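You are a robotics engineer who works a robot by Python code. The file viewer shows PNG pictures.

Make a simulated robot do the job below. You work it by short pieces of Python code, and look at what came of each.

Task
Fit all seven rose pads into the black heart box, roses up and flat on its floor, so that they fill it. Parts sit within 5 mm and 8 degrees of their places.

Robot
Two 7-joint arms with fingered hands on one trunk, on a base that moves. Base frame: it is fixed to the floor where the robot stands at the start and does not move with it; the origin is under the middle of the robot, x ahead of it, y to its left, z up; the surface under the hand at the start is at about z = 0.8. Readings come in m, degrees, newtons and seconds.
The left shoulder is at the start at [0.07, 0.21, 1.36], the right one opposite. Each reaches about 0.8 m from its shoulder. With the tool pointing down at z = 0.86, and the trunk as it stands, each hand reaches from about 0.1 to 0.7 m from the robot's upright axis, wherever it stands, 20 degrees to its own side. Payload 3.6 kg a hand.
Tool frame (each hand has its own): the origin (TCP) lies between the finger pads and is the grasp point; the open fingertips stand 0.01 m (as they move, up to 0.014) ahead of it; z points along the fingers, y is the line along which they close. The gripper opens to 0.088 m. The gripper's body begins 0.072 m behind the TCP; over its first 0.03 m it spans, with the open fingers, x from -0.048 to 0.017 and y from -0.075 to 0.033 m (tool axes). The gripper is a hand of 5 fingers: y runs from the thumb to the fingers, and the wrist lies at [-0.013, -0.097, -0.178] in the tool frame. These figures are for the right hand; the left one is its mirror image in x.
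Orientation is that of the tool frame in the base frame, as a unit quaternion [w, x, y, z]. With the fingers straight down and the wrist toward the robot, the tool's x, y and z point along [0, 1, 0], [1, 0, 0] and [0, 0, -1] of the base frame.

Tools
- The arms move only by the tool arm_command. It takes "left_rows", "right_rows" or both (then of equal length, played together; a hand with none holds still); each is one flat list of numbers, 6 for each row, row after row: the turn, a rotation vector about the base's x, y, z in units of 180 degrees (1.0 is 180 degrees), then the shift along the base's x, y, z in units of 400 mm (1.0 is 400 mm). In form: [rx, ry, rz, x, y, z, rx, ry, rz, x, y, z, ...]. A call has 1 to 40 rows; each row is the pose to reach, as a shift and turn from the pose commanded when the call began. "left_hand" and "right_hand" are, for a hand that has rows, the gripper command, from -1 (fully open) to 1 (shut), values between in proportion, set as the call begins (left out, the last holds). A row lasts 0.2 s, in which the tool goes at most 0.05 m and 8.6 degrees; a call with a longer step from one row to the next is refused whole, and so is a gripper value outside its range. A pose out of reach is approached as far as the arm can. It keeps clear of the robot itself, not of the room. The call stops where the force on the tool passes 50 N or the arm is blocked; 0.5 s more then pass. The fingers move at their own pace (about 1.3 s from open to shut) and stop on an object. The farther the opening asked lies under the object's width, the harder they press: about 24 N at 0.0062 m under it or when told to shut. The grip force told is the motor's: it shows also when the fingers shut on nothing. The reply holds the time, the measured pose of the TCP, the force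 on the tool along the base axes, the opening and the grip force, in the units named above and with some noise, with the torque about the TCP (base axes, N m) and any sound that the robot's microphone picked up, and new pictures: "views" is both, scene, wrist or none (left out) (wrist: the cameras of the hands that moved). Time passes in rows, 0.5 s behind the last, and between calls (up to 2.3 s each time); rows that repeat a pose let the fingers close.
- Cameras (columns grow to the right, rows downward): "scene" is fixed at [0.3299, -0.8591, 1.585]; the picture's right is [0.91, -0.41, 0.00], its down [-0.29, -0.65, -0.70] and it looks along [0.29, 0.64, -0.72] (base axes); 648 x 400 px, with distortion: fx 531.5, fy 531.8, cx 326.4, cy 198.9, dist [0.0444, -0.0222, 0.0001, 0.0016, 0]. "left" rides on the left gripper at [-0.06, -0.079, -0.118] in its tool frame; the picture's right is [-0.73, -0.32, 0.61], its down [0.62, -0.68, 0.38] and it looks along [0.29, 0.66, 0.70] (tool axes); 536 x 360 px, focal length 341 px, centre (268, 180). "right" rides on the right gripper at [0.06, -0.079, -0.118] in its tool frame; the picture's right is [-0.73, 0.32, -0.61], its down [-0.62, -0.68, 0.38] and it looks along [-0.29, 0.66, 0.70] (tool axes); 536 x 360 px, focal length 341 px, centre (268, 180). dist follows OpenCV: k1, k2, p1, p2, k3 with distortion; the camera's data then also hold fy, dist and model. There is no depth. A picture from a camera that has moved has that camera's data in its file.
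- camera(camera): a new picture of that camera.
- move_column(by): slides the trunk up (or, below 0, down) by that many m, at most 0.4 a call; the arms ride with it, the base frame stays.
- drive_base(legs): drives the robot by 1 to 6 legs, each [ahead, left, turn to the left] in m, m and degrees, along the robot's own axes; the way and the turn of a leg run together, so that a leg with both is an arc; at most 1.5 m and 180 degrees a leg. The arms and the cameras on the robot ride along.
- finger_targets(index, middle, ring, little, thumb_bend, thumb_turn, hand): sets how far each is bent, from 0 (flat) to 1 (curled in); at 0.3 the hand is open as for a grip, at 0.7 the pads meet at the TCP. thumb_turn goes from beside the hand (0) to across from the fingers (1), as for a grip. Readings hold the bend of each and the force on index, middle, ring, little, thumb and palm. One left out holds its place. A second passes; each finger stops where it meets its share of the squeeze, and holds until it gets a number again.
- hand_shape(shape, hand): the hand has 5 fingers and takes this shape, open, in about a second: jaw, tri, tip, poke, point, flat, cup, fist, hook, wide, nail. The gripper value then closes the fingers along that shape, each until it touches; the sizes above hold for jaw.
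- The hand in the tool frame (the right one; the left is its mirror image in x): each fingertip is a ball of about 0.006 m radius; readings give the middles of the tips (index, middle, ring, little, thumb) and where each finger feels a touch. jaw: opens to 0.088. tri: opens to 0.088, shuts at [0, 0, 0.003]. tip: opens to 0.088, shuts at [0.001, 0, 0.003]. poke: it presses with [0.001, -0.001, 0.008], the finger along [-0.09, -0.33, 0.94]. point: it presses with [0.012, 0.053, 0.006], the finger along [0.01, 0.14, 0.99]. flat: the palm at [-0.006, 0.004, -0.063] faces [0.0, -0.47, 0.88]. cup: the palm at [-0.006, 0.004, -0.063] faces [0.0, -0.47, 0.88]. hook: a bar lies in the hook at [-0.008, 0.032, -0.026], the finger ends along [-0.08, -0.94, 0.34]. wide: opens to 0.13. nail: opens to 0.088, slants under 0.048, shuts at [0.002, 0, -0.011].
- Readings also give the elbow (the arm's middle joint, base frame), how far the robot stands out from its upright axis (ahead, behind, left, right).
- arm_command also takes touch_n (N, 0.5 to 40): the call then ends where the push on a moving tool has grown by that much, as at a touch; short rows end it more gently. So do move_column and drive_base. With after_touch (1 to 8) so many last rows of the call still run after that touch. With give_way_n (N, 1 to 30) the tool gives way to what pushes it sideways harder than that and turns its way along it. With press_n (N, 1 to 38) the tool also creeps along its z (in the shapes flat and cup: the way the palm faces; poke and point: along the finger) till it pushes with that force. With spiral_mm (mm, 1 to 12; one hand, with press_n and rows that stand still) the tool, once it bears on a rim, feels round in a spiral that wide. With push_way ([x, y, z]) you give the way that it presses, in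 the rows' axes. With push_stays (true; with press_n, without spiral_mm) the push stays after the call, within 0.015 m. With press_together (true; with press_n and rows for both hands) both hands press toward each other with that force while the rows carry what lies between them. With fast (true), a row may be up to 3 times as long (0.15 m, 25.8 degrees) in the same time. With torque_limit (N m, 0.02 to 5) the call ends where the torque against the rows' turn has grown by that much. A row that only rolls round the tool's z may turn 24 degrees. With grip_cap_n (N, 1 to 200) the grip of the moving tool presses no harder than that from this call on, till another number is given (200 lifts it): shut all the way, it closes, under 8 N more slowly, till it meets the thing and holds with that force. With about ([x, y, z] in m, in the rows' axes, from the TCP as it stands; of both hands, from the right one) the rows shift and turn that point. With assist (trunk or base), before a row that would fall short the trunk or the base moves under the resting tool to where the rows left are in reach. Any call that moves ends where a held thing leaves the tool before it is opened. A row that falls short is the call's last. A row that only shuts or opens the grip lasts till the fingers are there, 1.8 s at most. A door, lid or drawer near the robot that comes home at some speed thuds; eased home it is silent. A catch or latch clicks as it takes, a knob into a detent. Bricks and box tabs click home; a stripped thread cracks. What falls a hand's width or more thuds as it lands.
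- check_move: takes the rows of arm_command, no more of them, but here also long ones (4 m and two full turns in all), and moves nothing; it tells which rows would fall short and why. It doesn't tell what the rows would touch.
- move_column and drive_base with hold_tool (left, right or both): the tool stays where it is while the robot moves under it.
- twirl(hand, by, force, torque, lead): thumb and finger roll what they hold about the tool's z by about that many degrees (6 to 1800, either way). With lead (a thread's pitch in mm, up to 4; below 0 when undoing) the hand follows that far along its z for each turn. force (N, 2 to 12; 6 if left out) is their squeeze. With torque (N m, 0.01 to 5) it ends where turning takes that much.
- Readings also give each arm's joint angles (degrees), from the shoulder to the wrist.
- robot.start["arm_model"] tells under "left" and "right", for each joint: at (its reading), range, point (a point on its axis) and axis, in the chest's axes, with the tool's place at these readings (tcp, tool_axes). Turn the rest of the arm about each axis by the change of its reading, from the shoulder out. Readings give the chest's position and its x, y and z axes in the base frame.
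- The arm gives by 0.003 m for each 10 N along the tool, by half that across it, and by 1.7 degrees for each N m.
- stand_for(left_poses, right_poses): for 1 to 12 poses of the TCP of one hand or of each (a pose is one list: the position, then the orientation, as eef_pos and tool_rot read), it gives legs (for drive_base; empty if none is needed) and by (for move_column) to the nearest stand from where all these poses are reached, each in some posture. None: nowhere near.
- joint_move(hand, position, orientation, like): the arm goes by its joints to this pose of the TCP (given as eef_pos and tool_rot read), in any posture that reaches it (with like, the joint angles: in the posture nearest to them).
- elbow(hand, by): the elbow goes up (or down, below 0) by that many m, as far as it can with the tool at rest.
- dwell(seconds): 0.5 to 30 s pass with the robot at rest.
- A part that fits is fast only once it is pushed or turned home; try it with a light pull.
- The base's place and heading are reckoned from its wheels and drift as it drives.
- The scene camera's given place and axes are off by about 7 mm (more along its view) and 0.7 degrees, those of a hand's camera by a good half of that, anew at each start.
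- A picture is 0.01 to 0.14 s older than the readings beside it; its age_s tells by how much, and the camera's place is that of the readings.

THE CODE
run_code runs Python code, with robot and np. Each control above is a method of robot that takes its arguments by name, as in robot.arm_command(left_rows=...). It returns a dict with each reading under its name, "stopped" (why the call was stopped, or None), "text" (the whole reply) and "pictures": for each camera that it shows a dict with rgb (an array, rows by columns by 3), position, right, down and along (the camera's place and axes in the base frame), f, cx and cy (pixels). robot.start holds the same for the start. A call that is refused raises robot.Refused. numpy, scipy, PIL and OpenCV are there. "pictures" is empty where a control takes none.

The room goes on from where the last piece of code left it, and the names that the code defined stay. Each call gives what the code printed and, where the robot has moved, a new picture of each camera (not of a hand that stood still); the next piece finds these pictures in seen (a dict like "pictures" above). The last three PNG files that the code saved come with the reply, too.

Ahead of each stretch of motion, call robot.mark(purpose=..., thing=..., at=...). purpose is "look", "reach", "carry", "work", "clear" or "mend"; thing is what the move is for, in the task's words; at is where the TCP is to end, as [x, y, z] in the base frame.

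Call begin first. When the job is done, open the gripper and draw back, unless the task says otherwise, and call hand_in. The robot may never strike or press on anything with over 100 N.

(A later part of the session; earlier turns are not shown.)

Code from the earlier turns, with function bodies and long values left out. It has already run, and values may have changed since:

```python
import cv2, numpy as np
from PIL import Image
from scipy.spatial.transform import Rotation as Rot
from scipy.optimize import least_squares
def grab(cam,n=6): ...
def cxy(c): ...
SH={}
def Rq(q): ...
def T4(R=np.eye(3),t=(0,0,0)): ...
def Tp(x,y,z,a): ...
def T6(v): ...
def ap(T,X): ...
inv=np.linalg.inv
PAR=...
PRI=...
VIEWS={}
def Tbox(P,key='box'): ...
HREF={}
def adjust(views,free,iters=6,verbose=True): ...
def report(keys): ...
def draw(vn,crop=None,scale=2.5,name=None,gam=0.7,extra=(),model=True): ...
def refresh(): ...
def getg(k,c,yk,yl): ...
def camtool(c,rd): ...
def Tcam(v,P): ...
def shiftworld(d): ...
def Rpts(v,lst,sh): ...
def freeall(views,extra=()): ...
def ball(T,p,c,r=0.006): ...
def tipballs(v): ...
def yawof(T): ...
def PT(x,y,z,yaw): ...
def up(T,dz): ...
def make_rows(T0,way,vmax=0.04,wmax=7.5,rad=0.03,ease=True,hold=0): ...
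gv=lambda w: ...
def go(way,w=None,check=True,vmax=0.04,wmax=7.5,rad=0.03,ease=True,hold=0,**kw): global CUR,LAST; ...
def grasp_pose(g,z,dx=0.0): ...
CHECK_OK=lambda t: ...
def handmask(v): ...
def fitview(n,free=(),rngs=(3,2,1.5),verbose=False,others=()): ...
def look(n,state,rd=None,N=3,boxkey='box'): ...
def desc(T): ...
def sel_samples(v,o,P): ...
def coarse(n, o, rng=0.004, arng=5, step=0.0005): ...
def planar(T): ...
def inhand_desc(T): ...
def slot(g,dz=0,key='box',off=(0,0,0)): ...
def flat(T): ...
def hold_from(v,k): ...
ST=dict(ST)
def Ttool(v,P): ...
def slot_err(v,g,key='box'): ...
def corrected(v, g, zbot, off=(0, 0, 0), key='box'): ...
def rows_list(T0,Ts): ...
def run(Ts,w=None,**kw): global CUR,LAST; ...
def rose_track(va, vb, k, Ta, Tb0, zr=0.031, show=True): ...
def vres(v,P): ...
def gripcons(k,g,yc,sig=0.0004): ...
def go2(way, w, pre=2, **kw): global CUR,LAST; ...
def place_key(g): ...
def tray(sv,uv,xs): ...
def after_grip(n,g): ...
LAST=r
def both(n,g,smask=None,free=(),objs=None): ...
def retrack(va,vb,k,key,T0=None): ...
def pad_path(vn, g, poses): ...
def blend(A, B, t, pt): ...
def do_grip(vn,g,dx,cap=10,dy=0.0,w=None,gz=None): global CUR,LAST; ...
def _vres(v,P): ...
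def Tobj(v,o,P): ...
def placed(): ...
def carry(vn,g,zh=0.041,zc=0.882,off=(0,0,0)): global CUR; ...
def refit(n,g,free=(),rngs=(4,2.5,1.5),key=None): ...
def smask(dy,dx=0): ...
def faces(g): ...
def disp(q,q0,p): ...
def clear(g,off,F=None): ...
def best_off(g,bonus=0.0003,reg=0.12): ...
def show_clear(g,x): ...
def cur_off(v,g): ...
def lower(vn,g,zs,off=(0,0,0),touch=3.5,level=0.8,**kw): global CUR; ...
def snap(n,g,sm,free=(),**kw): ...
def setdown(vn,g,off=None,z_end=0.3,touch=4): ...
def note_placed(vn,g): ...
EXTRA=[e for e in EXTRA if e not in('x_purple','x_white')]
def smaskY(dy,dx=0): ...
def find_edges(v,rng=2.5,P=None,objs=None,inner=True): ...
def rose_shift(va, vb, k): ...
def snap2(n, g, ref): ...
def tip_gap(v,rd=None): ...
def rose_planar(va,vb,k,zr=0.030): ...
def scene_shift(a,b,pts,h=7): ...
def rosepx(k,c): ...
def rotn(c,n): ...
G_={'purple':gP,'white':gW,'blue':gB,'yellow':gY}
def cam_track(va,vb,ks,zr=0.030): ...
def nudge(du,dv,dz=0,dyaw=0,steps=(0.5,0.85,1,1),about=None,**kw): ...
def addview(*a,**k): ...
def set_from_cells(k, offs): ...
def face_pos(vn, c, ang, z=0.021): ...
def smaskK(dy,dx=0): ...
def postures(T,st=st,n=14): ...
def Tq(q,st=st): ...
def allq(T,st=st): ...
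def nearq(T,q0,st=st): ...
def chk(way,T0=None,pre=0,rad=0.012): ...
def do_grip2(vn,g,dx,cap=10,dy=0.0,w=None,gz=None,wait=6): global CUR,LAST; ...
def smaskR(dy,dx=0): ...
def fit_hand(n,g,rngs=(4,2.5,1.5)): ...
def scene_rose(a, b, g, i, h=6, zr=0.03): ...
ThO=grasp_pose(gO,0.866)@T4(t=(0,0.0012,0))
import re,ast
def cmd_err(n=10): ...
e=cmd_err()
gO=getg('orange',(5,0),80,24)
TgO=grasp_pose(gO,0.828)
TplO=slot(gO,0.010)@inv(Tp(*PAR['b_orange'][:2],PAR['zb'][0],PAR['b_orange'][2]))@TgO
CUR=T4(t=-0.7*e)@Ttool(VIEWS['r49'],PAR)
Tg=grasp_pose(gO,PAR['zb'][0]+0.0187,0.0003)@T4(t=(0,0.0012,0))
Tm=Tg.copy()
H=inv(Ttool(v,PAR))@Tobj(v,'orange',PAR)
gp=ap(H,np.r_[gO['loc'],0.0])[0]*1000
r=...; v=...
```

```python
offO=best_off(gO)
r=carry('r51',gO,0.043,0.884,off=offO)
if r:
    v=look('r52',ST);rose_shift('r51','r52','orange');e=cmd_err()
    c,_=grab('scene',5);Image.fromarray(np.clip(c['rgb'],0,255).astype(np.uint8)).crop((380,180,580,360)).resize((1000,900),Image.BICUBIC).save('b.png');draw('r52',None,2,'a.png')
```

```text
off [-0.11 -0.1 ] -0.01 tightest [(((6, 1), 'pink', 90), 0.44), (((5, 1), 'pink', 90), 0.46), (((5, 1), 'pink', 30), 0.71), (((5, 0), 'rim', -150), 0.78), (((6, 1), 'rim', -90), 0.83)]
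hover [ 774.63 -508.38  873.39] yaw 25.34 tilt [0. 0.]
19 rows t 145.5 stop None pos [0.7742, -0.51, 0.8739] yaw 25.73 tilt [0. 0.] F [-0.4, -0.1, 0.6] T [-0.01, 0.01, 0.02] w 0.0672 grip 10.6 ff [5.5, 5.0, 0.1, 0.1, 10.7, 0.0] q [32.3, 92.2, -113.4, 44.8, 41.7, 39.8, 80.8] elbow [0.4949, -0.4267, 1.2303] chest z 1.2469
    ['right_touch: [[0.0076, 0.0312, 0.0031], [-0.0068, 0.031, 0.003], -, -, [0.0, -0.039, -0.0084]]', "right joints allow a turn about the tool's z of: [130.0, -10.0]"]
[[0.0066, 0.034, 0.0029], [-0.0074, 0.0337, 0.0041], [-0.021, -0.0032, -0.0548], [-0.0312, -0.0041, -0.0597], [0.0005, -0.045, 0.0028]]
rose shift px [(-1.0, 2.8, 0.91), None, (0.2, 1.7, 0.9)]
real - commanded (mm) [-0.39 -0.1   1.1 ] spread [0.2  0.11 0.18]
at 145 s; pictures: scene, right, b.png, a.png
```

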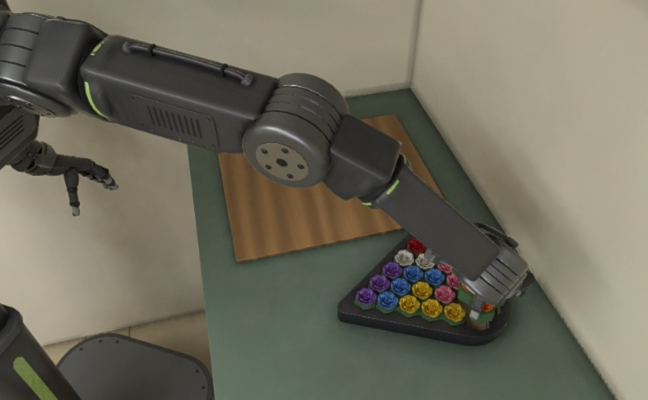

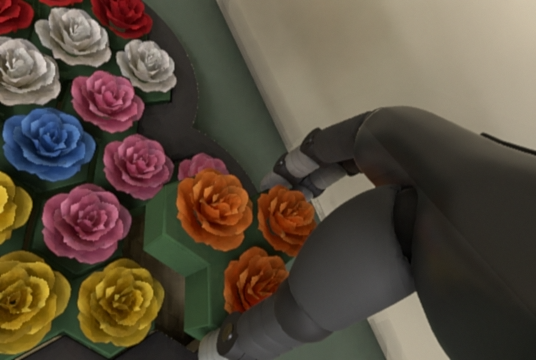

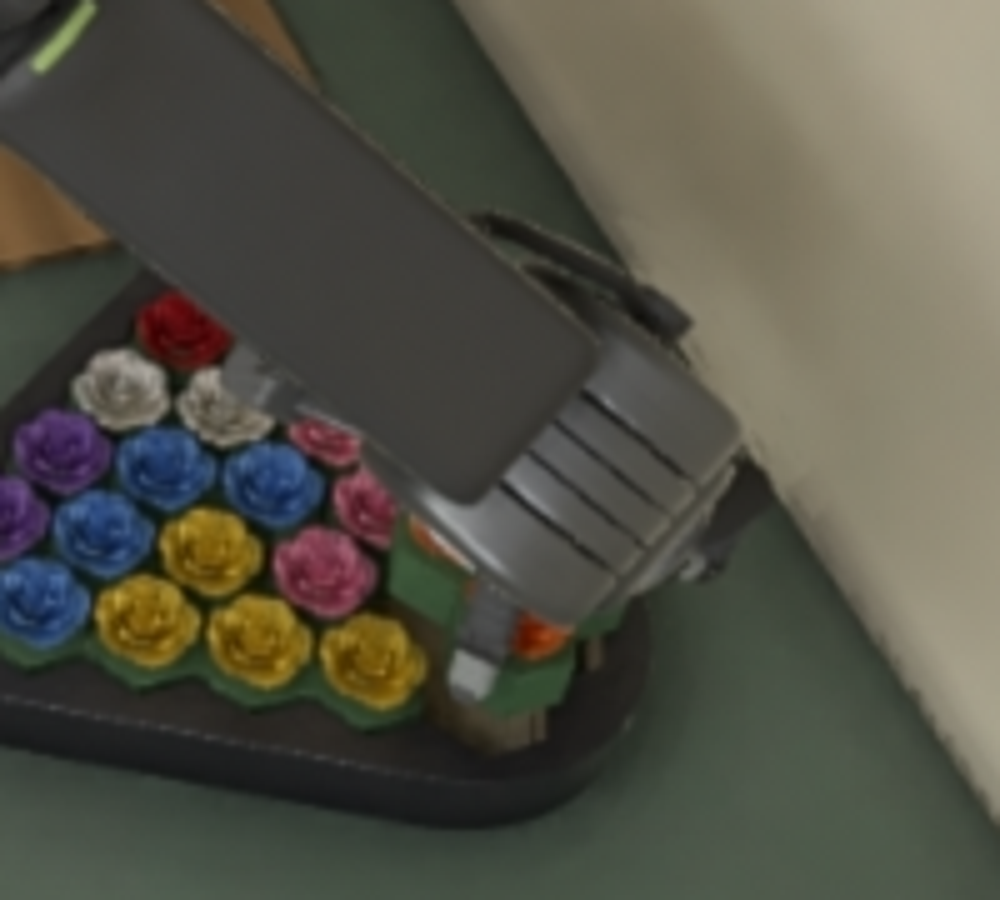

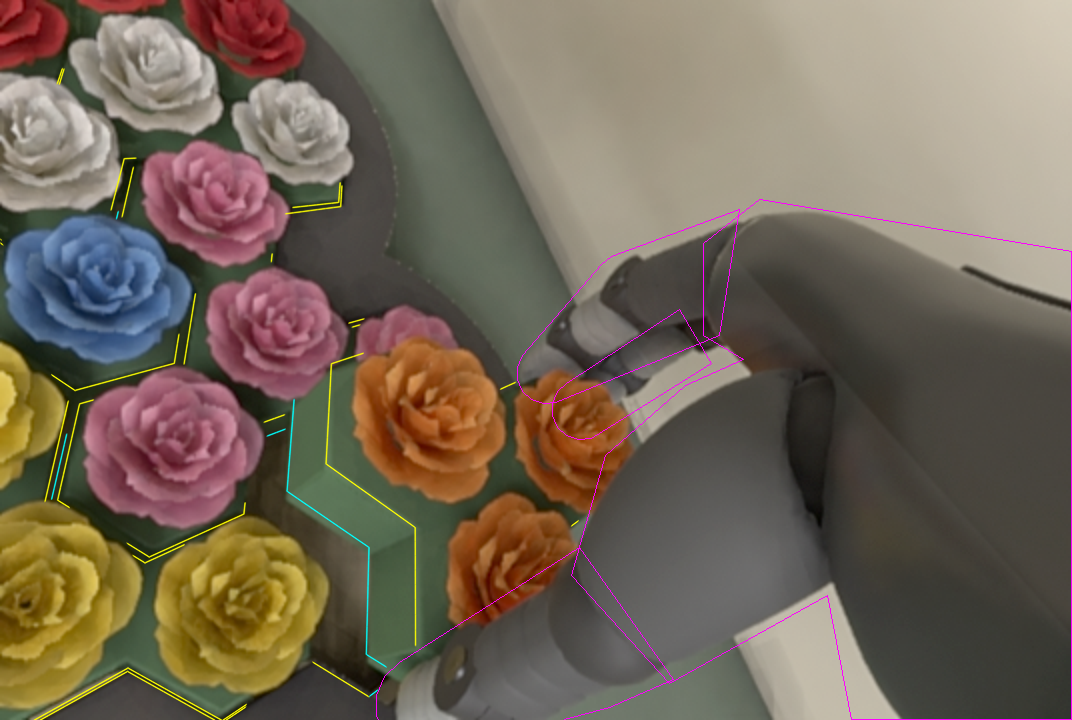

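```python
def smaskO(dy,dx=0): return [[(0,0),(330,60),(480,190),(545,250),(540+dx,282+dy),(525+dx,299+dy),(496+dx,307+dy),(485+dx,306+dy),(482+dx,317+dy),(477+dx,323+dy),(468+dx,319+dy),(472+dx,297+dy),(461+dx,286+dy),(450+dx,273+dy),(431+dx,266+dy),(421+dx,259+dy),(422+dx,247+dy),(378,210+dy),(260,185),(0,110)]]
s=addview('s52','scene',c,LAST,ST,masks=smaskO(0));s['toolview']='r52'
def set_h_from_roses(va,vb,k):
    key=ST[k];Tk=rose_track(VIEWS[va],VIEWS[vb],k,Tobj(VIEWS[va],k,PAR),Tobj(VIEWS[vb],k,PAR));P=np.array([[0,0,0],[.03,0,0],[0,.03,0],[0,0,.03]])
    print('rose',inhand_desc(inv(Ttool(VIEWS[vb],PAR))@Tk))
    return least_squares(lambda x:(ap(Tobj(VIEWS[vb],k,{**PAR,key:x}),P)-ap(Tk,P)).ravel()*1000,np.zeros(6)).x
xr=set_h_from_roses('r51','r52','orange');PAR['h_orange']=xr.copy();slot_err(VIEWS['r52'],gO)
set_from_cells('white',{(3,3):(-0.65,0.2),(4,3):(-0.9,-0.1),(5,4):(-0.65,-0.35),(6,4):(-0.7,-0.4)})
v=refit(52,gO);show_clear(gO,cur_off(v,gO));print(inhand_desc(inv(Ttool(v,PAR))@Tobj(v,'orange',PAR)))
draw('r52',(0,100,330,360),3.5,'a.png');draw('s52',(425,260,525,345),10,'b.png')
```

```text
rose fit rms 0.103 [4509 1915 2339]
rose pad in tool: [28.87 -4.96 21.82] yaw 179.60 tilt [1.77 1.14]
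orange cells off (u,v,z mm): [[0.74, -2.91, 40.15], [0.93, -2.57, 40.8], [1.12, -2.88, 41.37]] yaw 0.61 tilt [-0.1   1.95]
{'r52': (75, 0.36), 's52': (83, 0.96)}
n_r52 [-1.02 -0.62  0.65  0.25 -0.73  0.4 ] +- [0.11 0.1  0.35 1.45 1.45 1.21]
h_orange [  0.65  -1.71   0.52 -20.43 -30.81  -2.59] +- [ 0.2   0.2   0.62 14.52 10.91  6.89]
orange cells off (u,v,z mm): [[-0.92, -3.79, 42.38], [-0.88, -3.7, 43.23], [-0.84, -3.77, 43.79]] yaw 0.15 tilt [-0.28  2.24]
pink [[-0.29, -0.96], [-0.25, -0.96], [-0.31, -0.99], [-0.31, -0.93]] yaw -0.06
purple [[-1.0, -0.17], [-1.02, -0.13], [-0.98, -0.2]] yaw 0.06
red [[0.73, -1.19], [0.77, -1.12], [0.77, -1.26]] yaw 0.12
yellow [[-0.64, -0.36], [-0.59, -0.29], [-0.68, -0.43], [-0.72, -0.36]] yaw 0.13
blue [[-0.09, 0.53], [-0.1, 0.82], [-0.18, 0.67], [-0.01, 0.38]] yaw 0.27
white [[-0.78, -0.06], [-0.66, 0.15], [-0.67, -0.27], [-0.79, -0.47]] yaw -0.38
[ 774.8  -510.53  872.45] yaw 25.64 tilt [0.21 0.09]
off [-0.95 -3.78] 0.15 tightest [(((5, 0), 'rim', -90), -2.87), (((6, 1), 'rim', -90), -2.79), (((5, 0), 'rim', -150), -1.72), (((5, 1), 'yell', -150), -0.74), (((5, 0), 'rim', -30), -0.24)]
pad in tool: [29.97 -6.23 18.92] yaw -179.96 tilt [2.06 1.12]
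at 145 s; pictures: a.png, b.png
```

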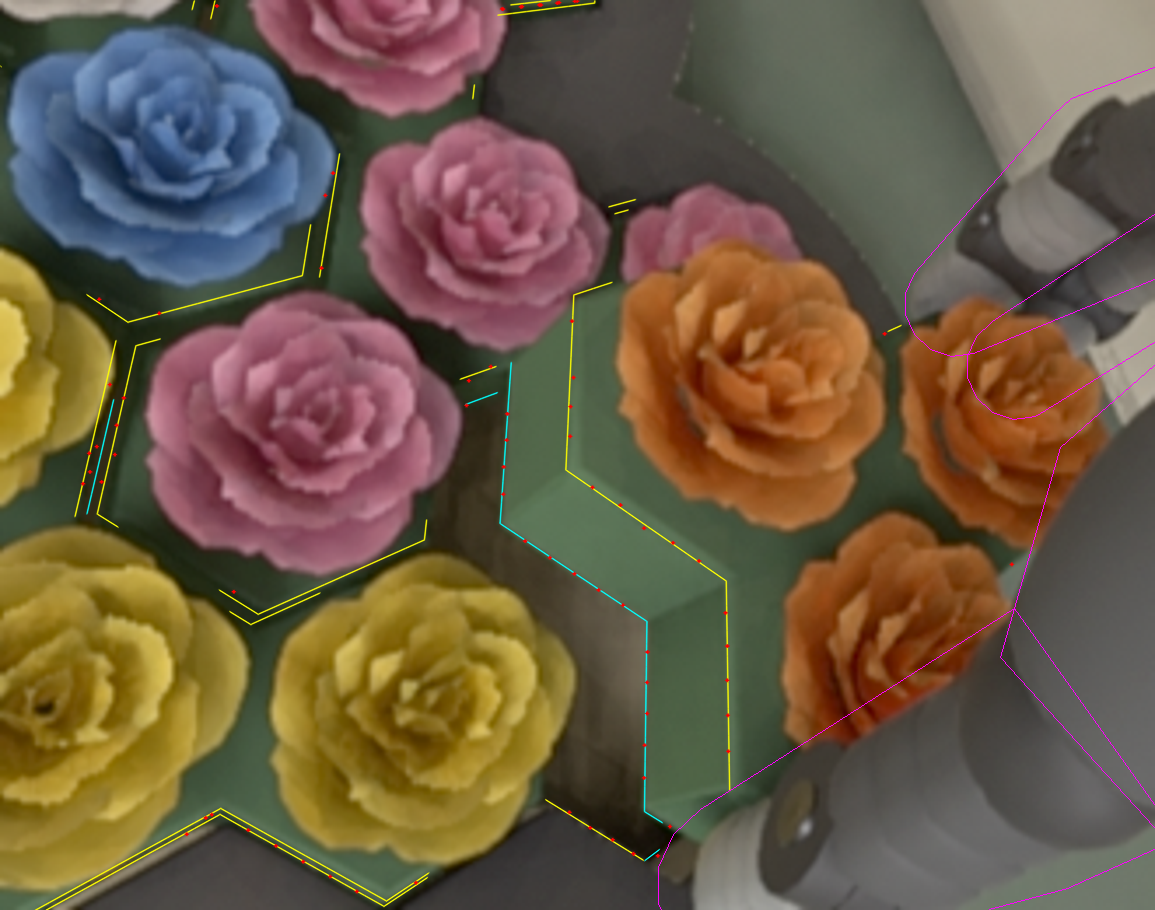

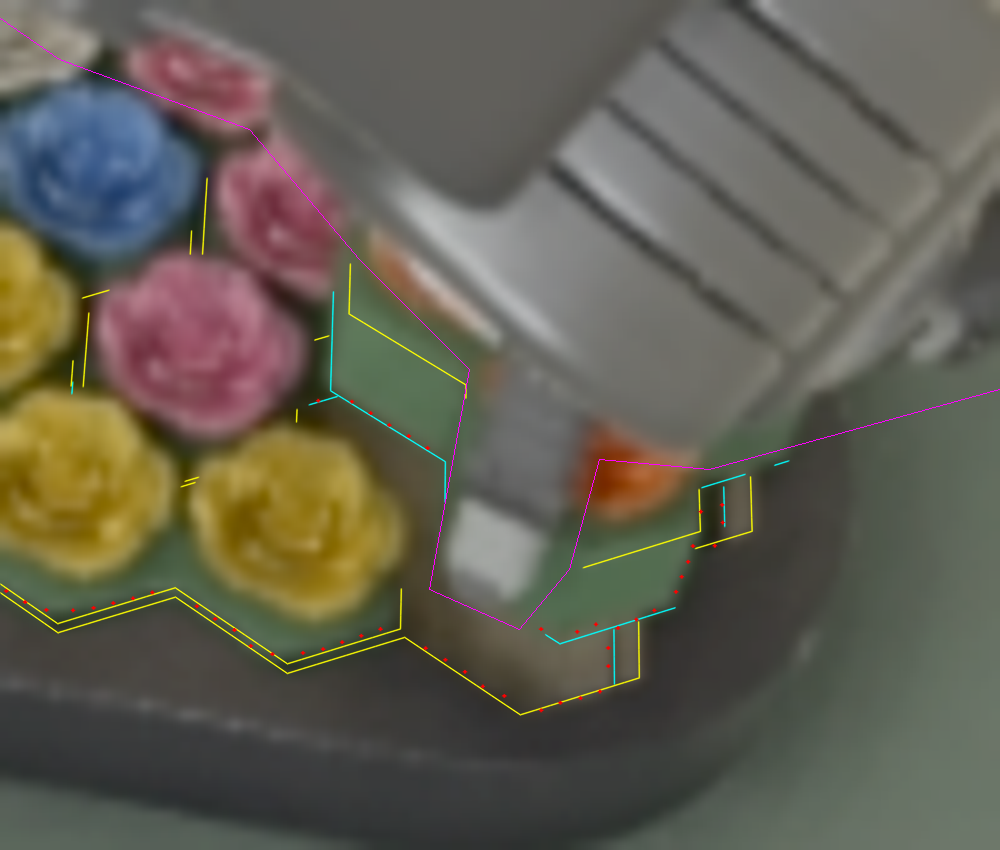

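```python
print(EXTRA)
H0=HREF['h_orange'];cp=np.array([0,-0.004,0.003]);cp_pad=ap(inv(H0),cp)[0]
def mkH(rx,ry,rz,t): return T4(t=cp+np.array(t))@T4(Rot.from_rotvec(np.radians([rx,ry,rz])).as_matrix())@T4(t=-cp)@H0
Hr=HREF['h_orange']@T6(xr);rv=np.degrees(Rot.from_matrix(Hr[:3,:3]@H0[:3,:3].T).as_rotvec());He=HREF['h_orange']@T6(PAR['h_orange']);rve=np.degrees(Rot.from_matrix(He[:3,:3]@H0[:3,:3].T).as_rotvec());print(rv,rve)
Hp=mkH(*(rv+rve)/2,(-0.0003,-0.0008,0.0002));print(inhand_desc(Hp))
HREF['h_orange']=Hp;PAR['h_orange']=np.zeros(6);PRI['h_orange']=(np.zeros(6),np.array([.0006,.0005,.00025,.01,.01,.008]))
v=refit(52,gO);print(inhand_desc(inv(Ttool(v,PAR))@Tobj(v,'orange',PAR)))
n52=PAR['n_r52'].copy()
cam_track('r34','r52',['blue','white']);slot_err(v,gO);PAR['n_r52']=n52.copy()
draw('r52',(0,100,330,360),3.5,'a.png');draw('s52',(425,260,525,345),10,'b.png')
```

```text
['h_purple', 'b2_purple', 'cs', 'b2_blue', 'h_white', 'x0_purple']
[ 1.1947 -1.4649 -0.2878] [ 1.1668 -1.767   0.156 ]
pad in tool: [29.84 -5.7  20.48] yaw 179.82 tilt [1.91 1.13]
{'r52': (75, 0.36), 's52': (82, 1.08)}
n_r52 [-0.98 -0.67  0.22  0.2  -0.82  0.8 ] +- [0.11 0.11 0.35 1.45 1.44 1.22]
h_orange [ 0.16 -0.07  0.16 -7.52 -2.55 -2.9 ] +- [0.12 0.13 0.23 7.41 6.72 4.14]
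orange cells off (u,v,z mm): [[-0.43, -3.79, 41.4], [-0.38, -3.68, 42.11], [-0.32, -3.75, 42.95]] yaw 0.18 tilt [0.1  2.46]
pink [[-0.29, -0.96], [-0.25, -0.96], [-0.31, -0.99], [-0.31, -0.93]] yaw -0.06
purple [[-1.0, -0.17], [-1.02, -0.13], [-0.98, -0.2]] yaw 0.06
red [[0.73, -1.19], [0.77, -1.12], [0.77, -1.26]] yaw 0.12
yellow [[-0.64, -0.36], [-0.59, -0.29], [-0.68, -0.43], [-0.72, -0.36]] yaw 0.13
blue [[-0.09, 0.53], [-0.1, 0.82], [-0.18, 0.67], [-0.01, 0.38]] yaw 0.27
white [[-0.78, -0.06], [-0.66, 0.15], [-0.67, -0.27], [-0.79, -0.47]] yaw -0.38
[ 774.74 -510.51  872.87] yaw 25.62 tilt [0.22 0.08]
pad in tool: [29.69 -5.76 20.32] yaw 179.99 tilt [2.06 1.56]
r52 tracked 4835 [ 773.47 -511.46  875.19] yaw 25.83 tilt [0.16 0.26] [-1.28 -2.21 -2.11 -0.29  2.27 -3.04]
orange cells off (u,v,z mm): [[-1.72, -4.85, 43.81], [-1.6, -4.63, 44.44], [-1.48, -4.82, 45.26]] yaw 0.40 tilt [0.16 2.3 ]
at 145 s; pictures: a.png, b.png
```

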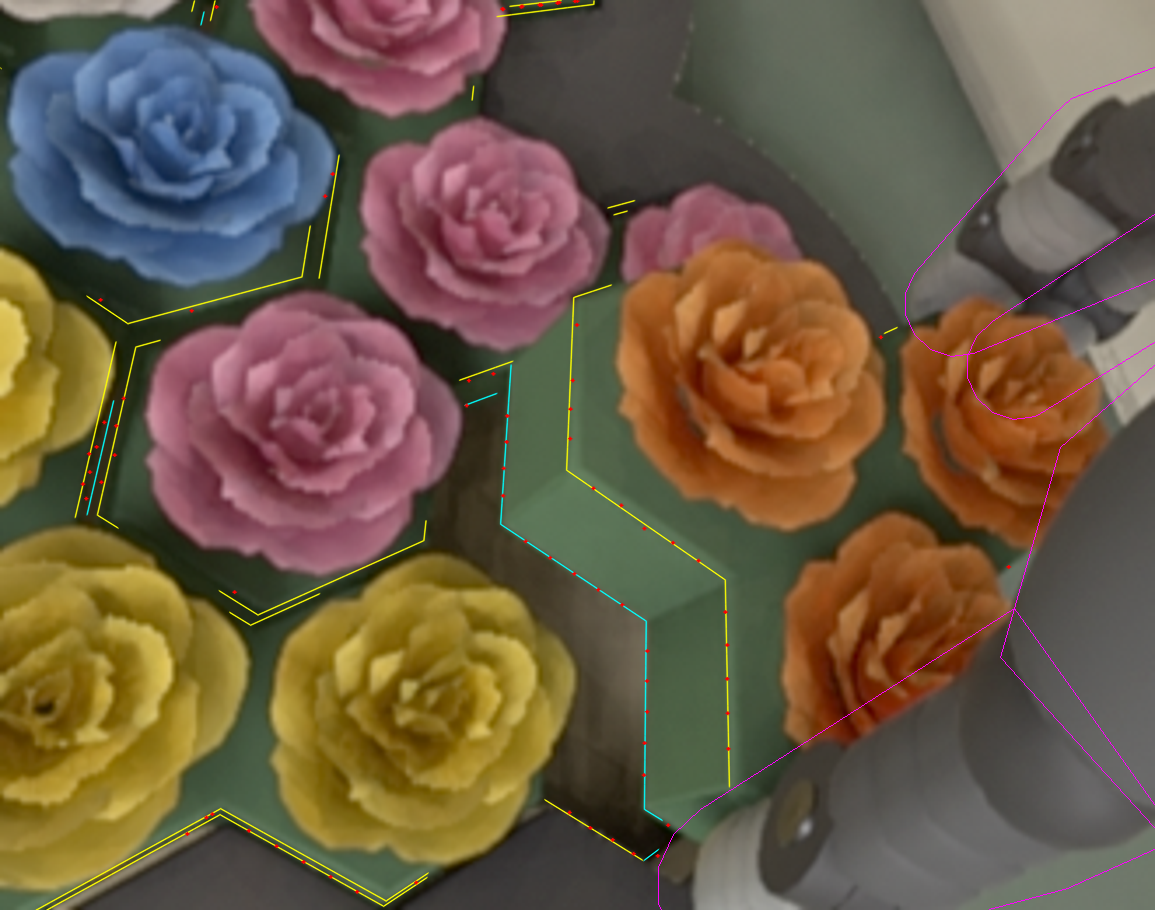

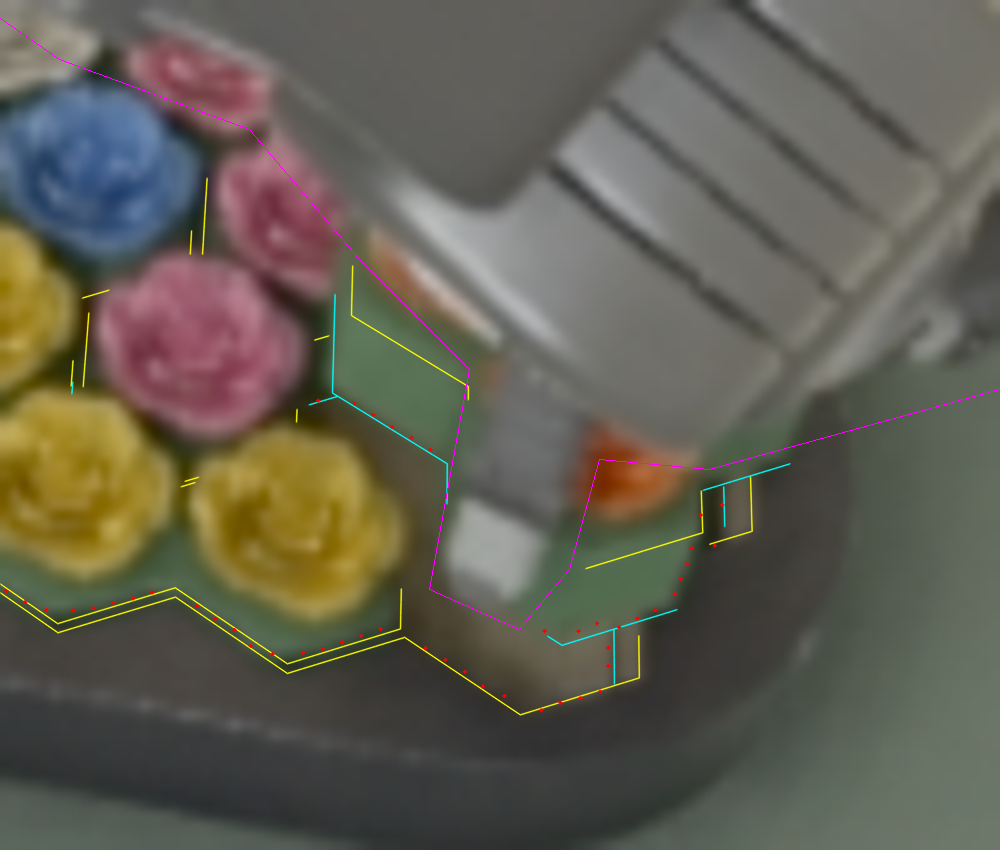

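```python
offO=np.array([-0.0001,-0.0004,0.0])
r=lower('r52',gO,(42,40,37,33,29,26,25,25),offO,level=0.85,touch=None)
v=look('r53',ST);rose_shift('r52','r53','orange');e=cmd_err()
c,_=grab('scene',5);s=addview('s53','scene',c,LAST,ST,masks=smaskO(5,-3));s['toolview']='r53'
cam_track('r52','r53',['pink','blue','yellow','white']);slot_err(v,gO);nt=PAR['n_r53'].copy()
for rng in (2.5,1.5):
    find_edges(v,rng,inner=False);v['E'].pop('orange',None);adjust(['r53'],['n_r53'],verbose=rng<2)
slot_err(v,gO);ne=PAR['n_r53'].copy();print(desc(Ttool(v,PAR)),'cmd',desc(CUR));show_clear(gO,cur_off(v,gO))
find_edges(s,1.5,objs=['box','orange'],inner=False)
draw('r53',(0,100,330,360),3.5,'a.png');draw('s53',(425,260,525,345),10,'b.png')
```

```text
t 147.3 stop None pos [0.774, -0.5077, 0.8536] yaw 25.31 tilt [0.34 1.82] F [0.8, -0.3, 0.3] T [0.02, 0.01, -0.03] w 0.0671 grip 11.0 ff [5.5, 4.9, 0.1, 0.0, 10.6, 0.0] q [28.5, 87.0, -116.5, 39.0, 50.9, 43.9, 79.2] elbow [0.5011, -0.4212, 1.2032] chest z 1.2468
    ['right_touch: [[0.0071, 0.0313, 0.0034], [-0.0069, 0.0304, 0.0031], -, -, [-0.0002, -0.0382, -0.0086]]', "right joints allow a turn about the tool's z of: [130.0, -10.0]"]
rose shift px [(-0.0, 0.2, 0.97), None, (0.0, 0.2, 0.97)]
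real - commanded (mm) [-1.05 -0.34 -1.87] spread [0.12 0.1  0.09]
r53 tracked 16402 [ 774.98 -508.13  853.73] yaw 25.18 tilt [0.44 1.98] [-0.98 -0.32  1.76 -1.94  1.33  1.7 ]
orange cells off (u,v,z mm): [[-0.18, -0.59, 23.02], [-0.26, -0.73, 23.17], [-0.34, -0.58, 23.37]] yaw -0.26 tilt [0.04 0.55]
{'r53': (19, 0.77)}
orange cells off (u,v,z mm): [[-0.01, -0.73, 23.34], [-0.07, -0.84, 23.52], [-0.14, -0.73, 23.79]] yaw -0.21 tilt [0.08 0.73]
[ 775.18 -508.22  854.11] yaw 25.22 tilt [0.39 1.81] cmd [ 775.18 -507.94  855.54] yaw 25.43 tilt [0.47 2.16]
off [-0.04 -0.72] -0.21 tightest [(((6, 1), 'rim', -90), 0.07), (((5, 0), 'rim', -90), 0.18), (((5, 0), 'rim', -150), 0.39), (((6, 1), 'rim', -30), 0.57), (((5, 0), 'rim', -30), 0.69)]
at 147 s; pictures: scene, right, a.png, b.png
```

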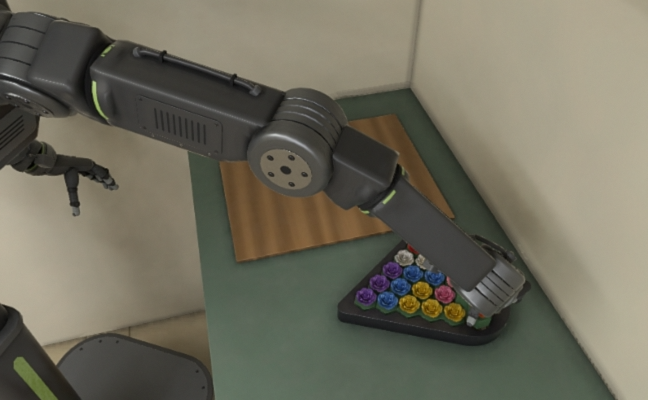

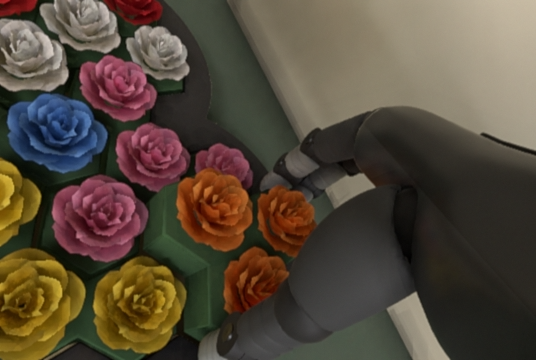

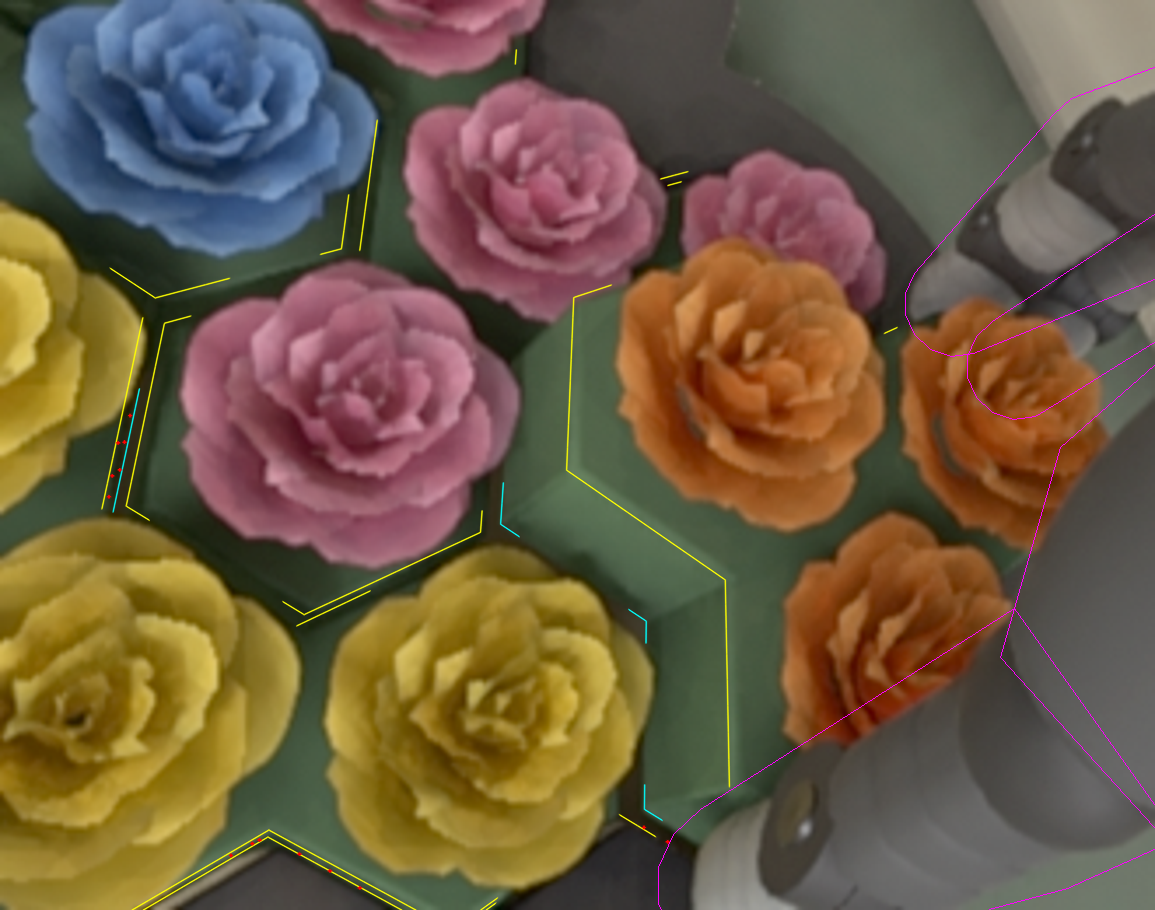

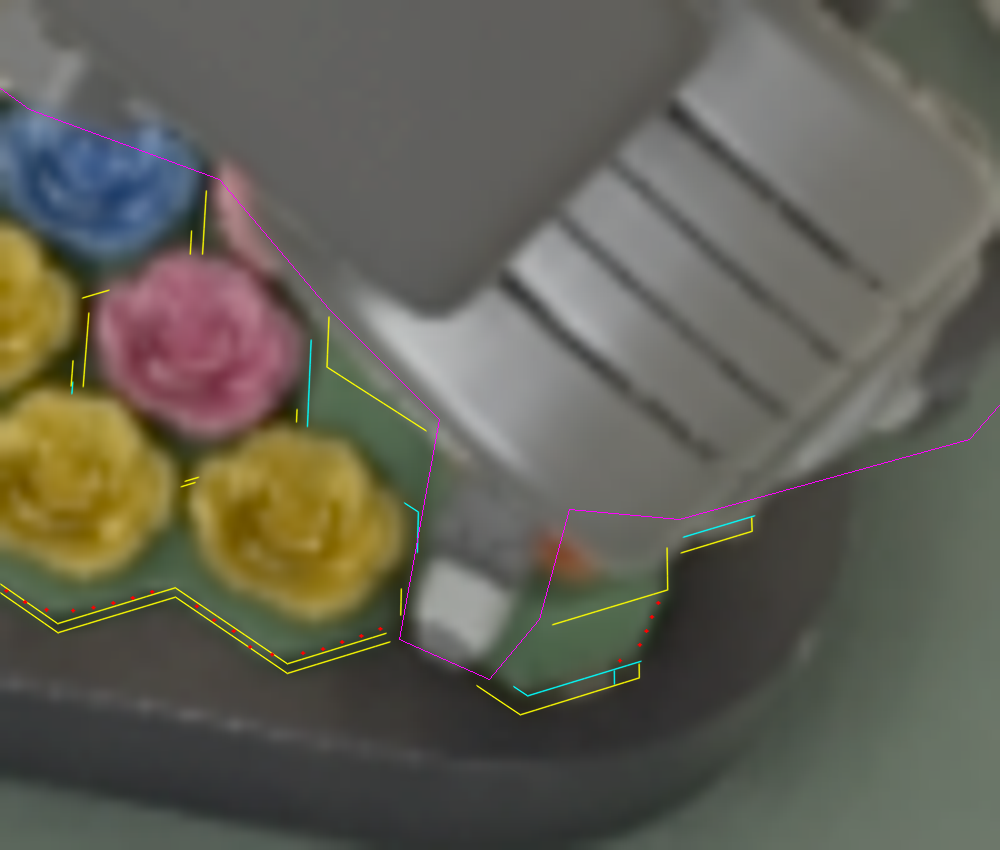

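```python
PAR['n_r53']=(nt+ne)/2
robot.mark(purpose='carry',thing='orange rose pad',at=[0.7751,-0.5078,0.841])
d=Tbox(PAR)[:3,:3]@np.array([-0.1,0.3,0])/1000
T0=CUR.copy()
Ts=[T4(t=d*f+np.array([0,0,-dz/1000]))@T0 for f,dz in [(0.6,0.8),(1,1.9),(1,3.0),(1,4.1),(1,5.2),(1,6.3),(1,7.4)]]
r=run(Ts,touch_n=2.5)
v=look('r54',ST);rose_shift('r52','r54','orange');e=cmd_err()
c,_=grab('scene',5);s=addview('s54','scene',c,LAST,ST,masks=smaskO(8,-4));s['toolview']='r54'
cam_track('r53','r54',['blue','yellow','white']);slot_err(v,gO);tip_gap(v)
draw('r54',(0,100,330,360),3.5,'a.png');draw('s54',(425,260,525,345),10,'b.png')
```

```text
t 149.1 stop None pos [0.7757, -0.5088, 0.8477] yaw 25.31 tilt [0.34 1.82] F [0.1, 0.0, -0.8] T [0.0, 0.01, 0.01] w 0.0667 grip 11.6 ff [5.4, 4.8, 0.0, 0.0, 10.3, 0.1] q [26.5, 84.8, -117.1, 36.0, 53.3, 45.1, 79.5] elbow [0.5025, -0.4163, 1.1965] chest z 1.2469
    ['right_touch: [[0.0069, 0.0298, 0.0026], [-0.0078, 0.0308, 0.0021], -, -, [0.0, -0.0391, -0.0078]]', "right joints allow a turn about the tool's z of: [130.0, 0.0]"]
rose shift px [(-0.1, 0.4, 0.94), None, (0.2, 0.5, 0.93)]
real - commanded (mm) [ 0.91 -1.79 -0.37] spread [0.14 0.13 0.11]
r54 tracked 9846 [ 776.28 -508.4   846.79] yaw 25.17 tilt [0.48 1.95] [-2.03  0.37  0.53 -1.57  0.22  0.25]
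orange cells off (u,v,z mm): [[1.15, -0.76, 16.04], [1.07, -0.9, 16.23], [0.99, -0.76, 16.41]] yaw -0.26 tilt [0.   0.58]
tips over the rim (index, middle, thumb) [8.8 7.2 6.9]
at 149 s; pictures: scene, right, a.png, b.png
```

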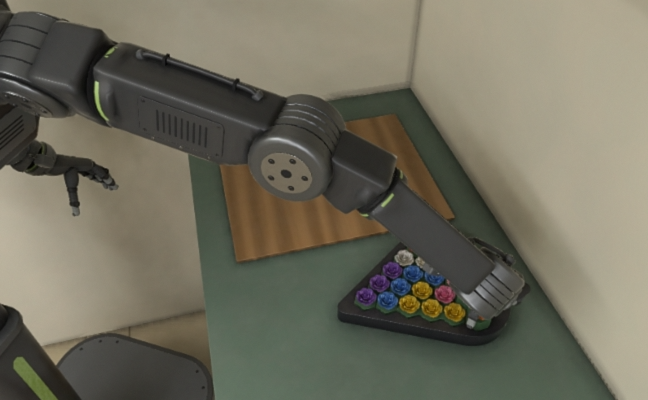

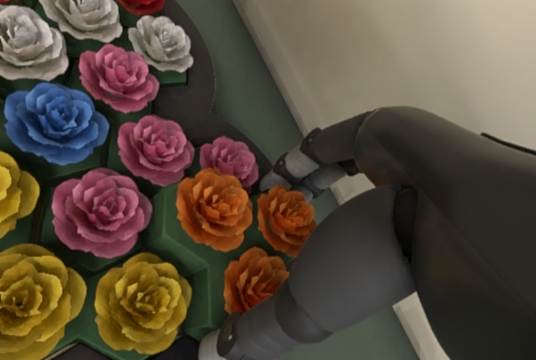

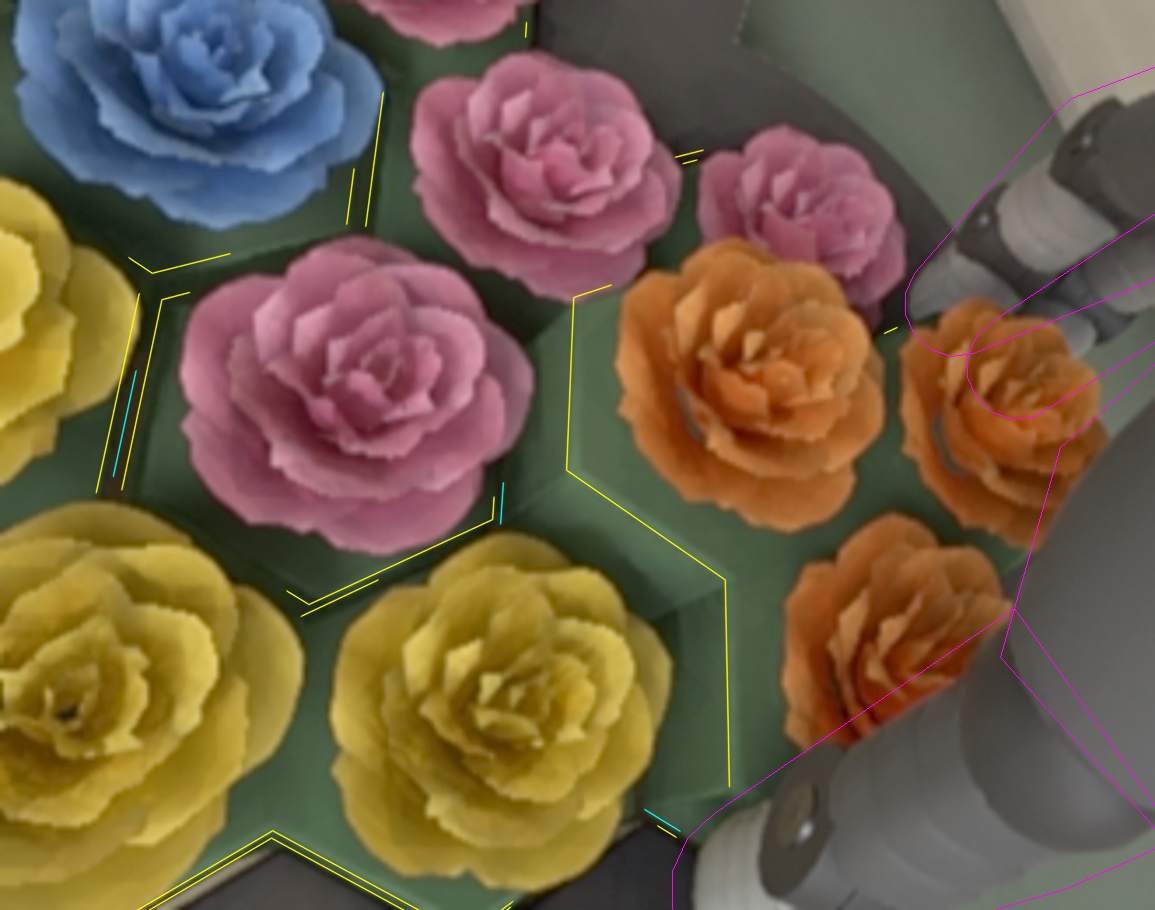

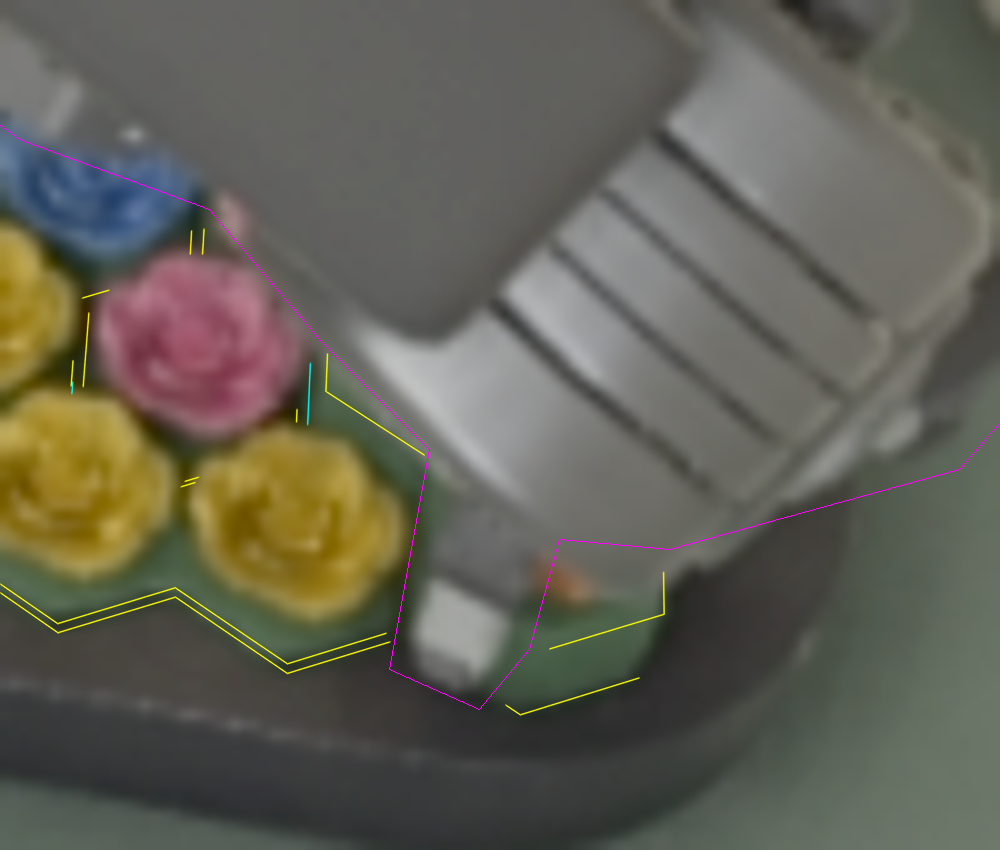

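```python
robot.mark(purpose='carry',thing='orange rose pad',at=[0.7753,-0.508,0.841])
d=Tbox(PAR)[:3,:3]@np.array([-0.45,0.3,0])/1000
T0=CUR.copy()
Ts=[T4(t=d*f+np.array([0,0,-dz/1000]))@T0 for f,dz in [(0.5,1.3),(1,2.8),(1,4.3),(1,5.6),(1,5.6)]]
r=run(Ts,touch_n=3)
v=look('r55',ST);rose_shift('r52','r55','orange')
cam_track('r54','r55',['blue','yellow','white']);slot_err(v,gO);tip_gap(v)
draw('r55',(0,100,330,360),3.5,'a.png')
Tend=PT(0.66,-0.40,0.99,25)
for Te in (PT(0.70,-0.47,0.98,25),PT(0.62,-0.33,0.98,20),PT(0.6,-0.2,0.98,20)): print(chk([up(CUR,0.05),Te],pre=2,rad=0.03))
```

```text
t 150.4 stop None pos [0.774, -0.5076, 0.8413] yaw 25.31 tilt [0.34 1.82] F [-0.6, 0.3, -0.2] T [-0.01, -0.02, 0.0] w 0.0667 grip 11.1 ff [5.4, 4.6, 0.1, 0.1, 10.2, 0.1] q [25.1, 83.5, -117.2, 34.9, 55.1, 45.5, 78.9] elbow [0.5045, -0.4127, 1.1831] chest z 1.2469
    ['right_touch: [[0.0071, 0.0298, 0.0029], [-0.0078, 0.0311, 0.0031], -, -, [-0.0004, -0.0386, -0.0074]]', "right joints allow a turn about the tool's z of: [130.0, 0.0]"]
rose shift px [(-0.1, 0.5, 0.93), None, (0.0, 0.5, 0.93)]
r55 tracked 9270 [ 774.75 -507.75  840.06] yaw 25.19 tilt [0.5  2.01] [-2.04 -0.44  1.09 -2.34  0.27  1.91]
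orange cells off (u,v,z mm): [[-0.43, -0.22, 9.34], [-0.5, -0.35, 9.51], [-0.58, -0.21, 9.67]] yaw -0.24 tilt [-0.01  0.52]
tips over the rim (index, middle, thumb) [2.1 0.5 0.2]
(10, 'every row is in reach')
(13, 'every row is in reach')
(16, 'every row is in reach')
at 150 s; pictures: scene, right, a.png
```

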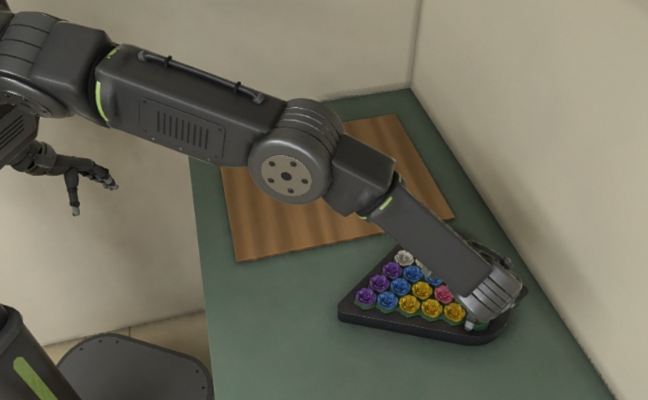

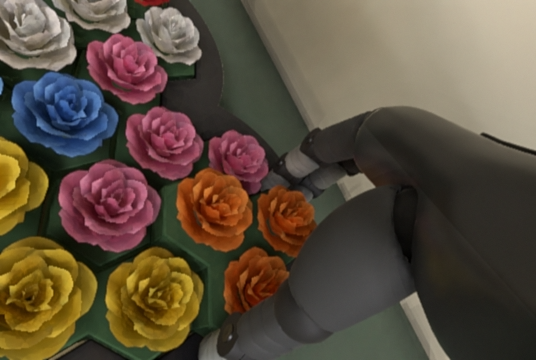

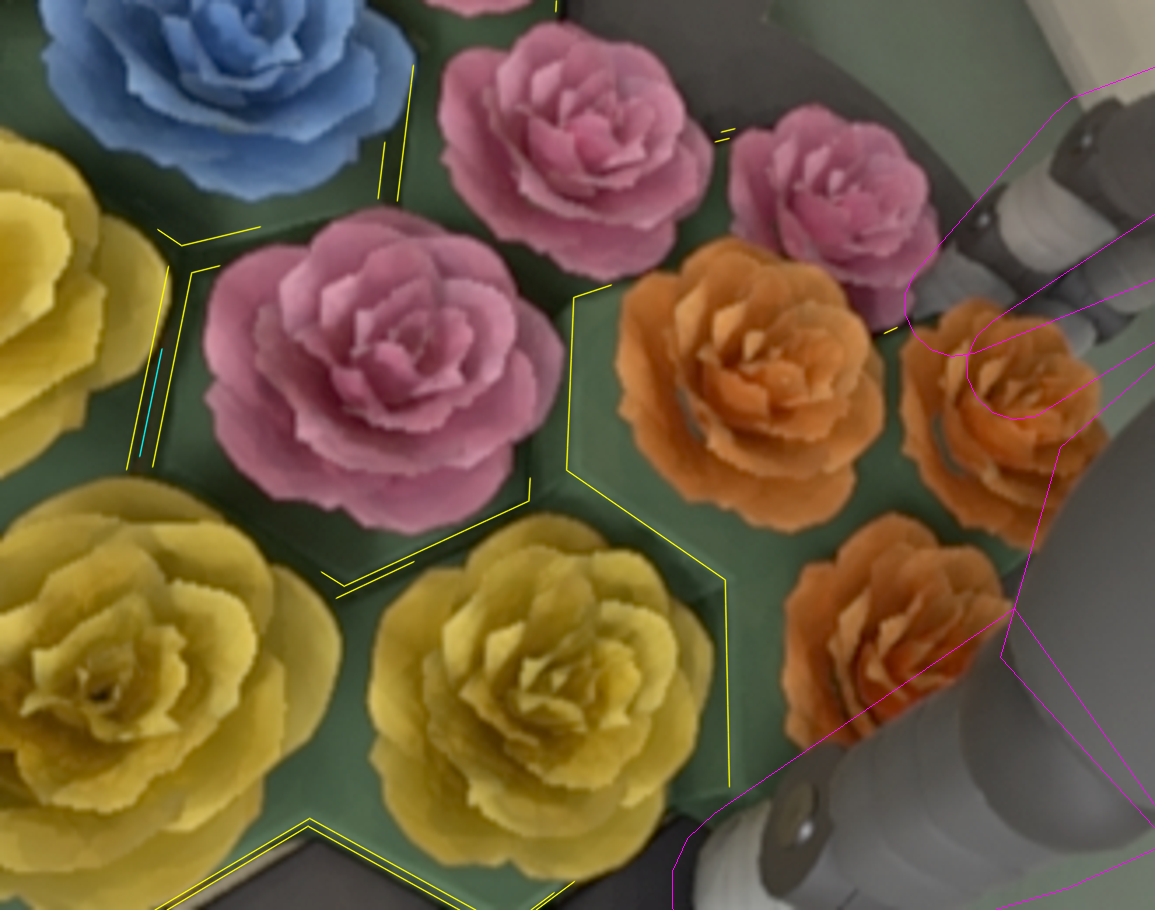

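```python
T0=CUR.copy();yv=T0[:3,1].copy();yv[2]=0
mk=lambda dy,dz:T4(t=yv*dy/1000+np.array([0,0,dz/1000]))@T0
robot.mark(purpose='clear',thing='orange rose pad',at=[float(x) for x in mk(-4,45)[:3,3]])
r=run([CUR]*2,right_hand=1.0,grip_cap_n=2.5)
r=run([mk(-1.5,0.4),mk(-3.5,1.2),mk(-4,6),mk(-4,20),mk(-4,37),mk(-4,45)],w=0.085)
key=place_key(gO);ST['orange']=key
v=look('r56',ST);cam_track('r52','r56',['blue','yellow','white']);n56=PAR['n_r56'].copy()
T=rose_track(VIEWS['r52'],v,'orange',Tobj(VIEWS['r52'],'orange',PAR),Tobj(v,'orange',PAR));C=np.c_[cxy(SH['orange'])*0.036,np.zeros(3)]
print(((ap(T,C)-ap(slot(gO),C))@Tbox(PAR)[:3,:3]*1000).round(2))
c,_=grab('scene',5);s=addview('s56','scene',c,LAST,ST,masks=smaskO(-4));s['toolview']='r56'
draw('r56',(0,100,330,360),3.5,'a.png');draw('s56',(425,260,525,345),10,'b.png')
```

```text
t 151.4 stop None pos [0.774, -0.5077, 0.8414] yaw 25.31 tilt [0.34 1.82] F [0.3, 0.5, 0.2] T [0.03, 0.0, -0.02] w 0.0672 grip 2.4 ff [1.9, 1.4, 0.0, 0.1, 3.4, 0.0] q [25.1, 83.6, -117.2, 35.0, 55.1, 45.5, 78.9] elbow [0.5045, -0.4127, 1.1831] chest z 1.2469
    ['right_touch: [[0.007, 0.03, 0.0036], [-0.0068, 0.0305, 0.0029], -, -, [0.0014, -0.0391, -0.0086]]', "right joints allow a turn about the tool's z of: [130.0, 0.0]"]
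t 153.3 stop None pos [0.772, -0.5095, 0.8869] yaw 25.31 tilt [0.34 1.82] F [0.1, 0.4, 0.1] T [0.0, -0.02, -0.01] w 0.0831 grip 0.1 ff [0.0, 0.1, 0.0, 0.0, 0.1, 0.0] q [31.2, 94.8, -110.8, 47.5, 41.1, 40.3, 81.2] elbow [0.4895, -0.4334, 1.2401] chest z 1.2469
    ["right joints allow a turn about the tool's z of: [130.0, -10.0]"]
r56 tracked 10388 [ 772.19 -509.2   886.49] yaw 25.18 tilt [0.41 1.73] [-0.94 -0.37 -0.65 -1.22 -0.8   1.23]
rose fit rms 0.168 [4509 1998 2294]
[[ 1.38 -3.36 -3.15]
 [ 1.26 -3.52 -1.88]
 [ 1.15 -3.27 -0.55]]
at 153 s; pictures: scene, right, a.png, b.png
```

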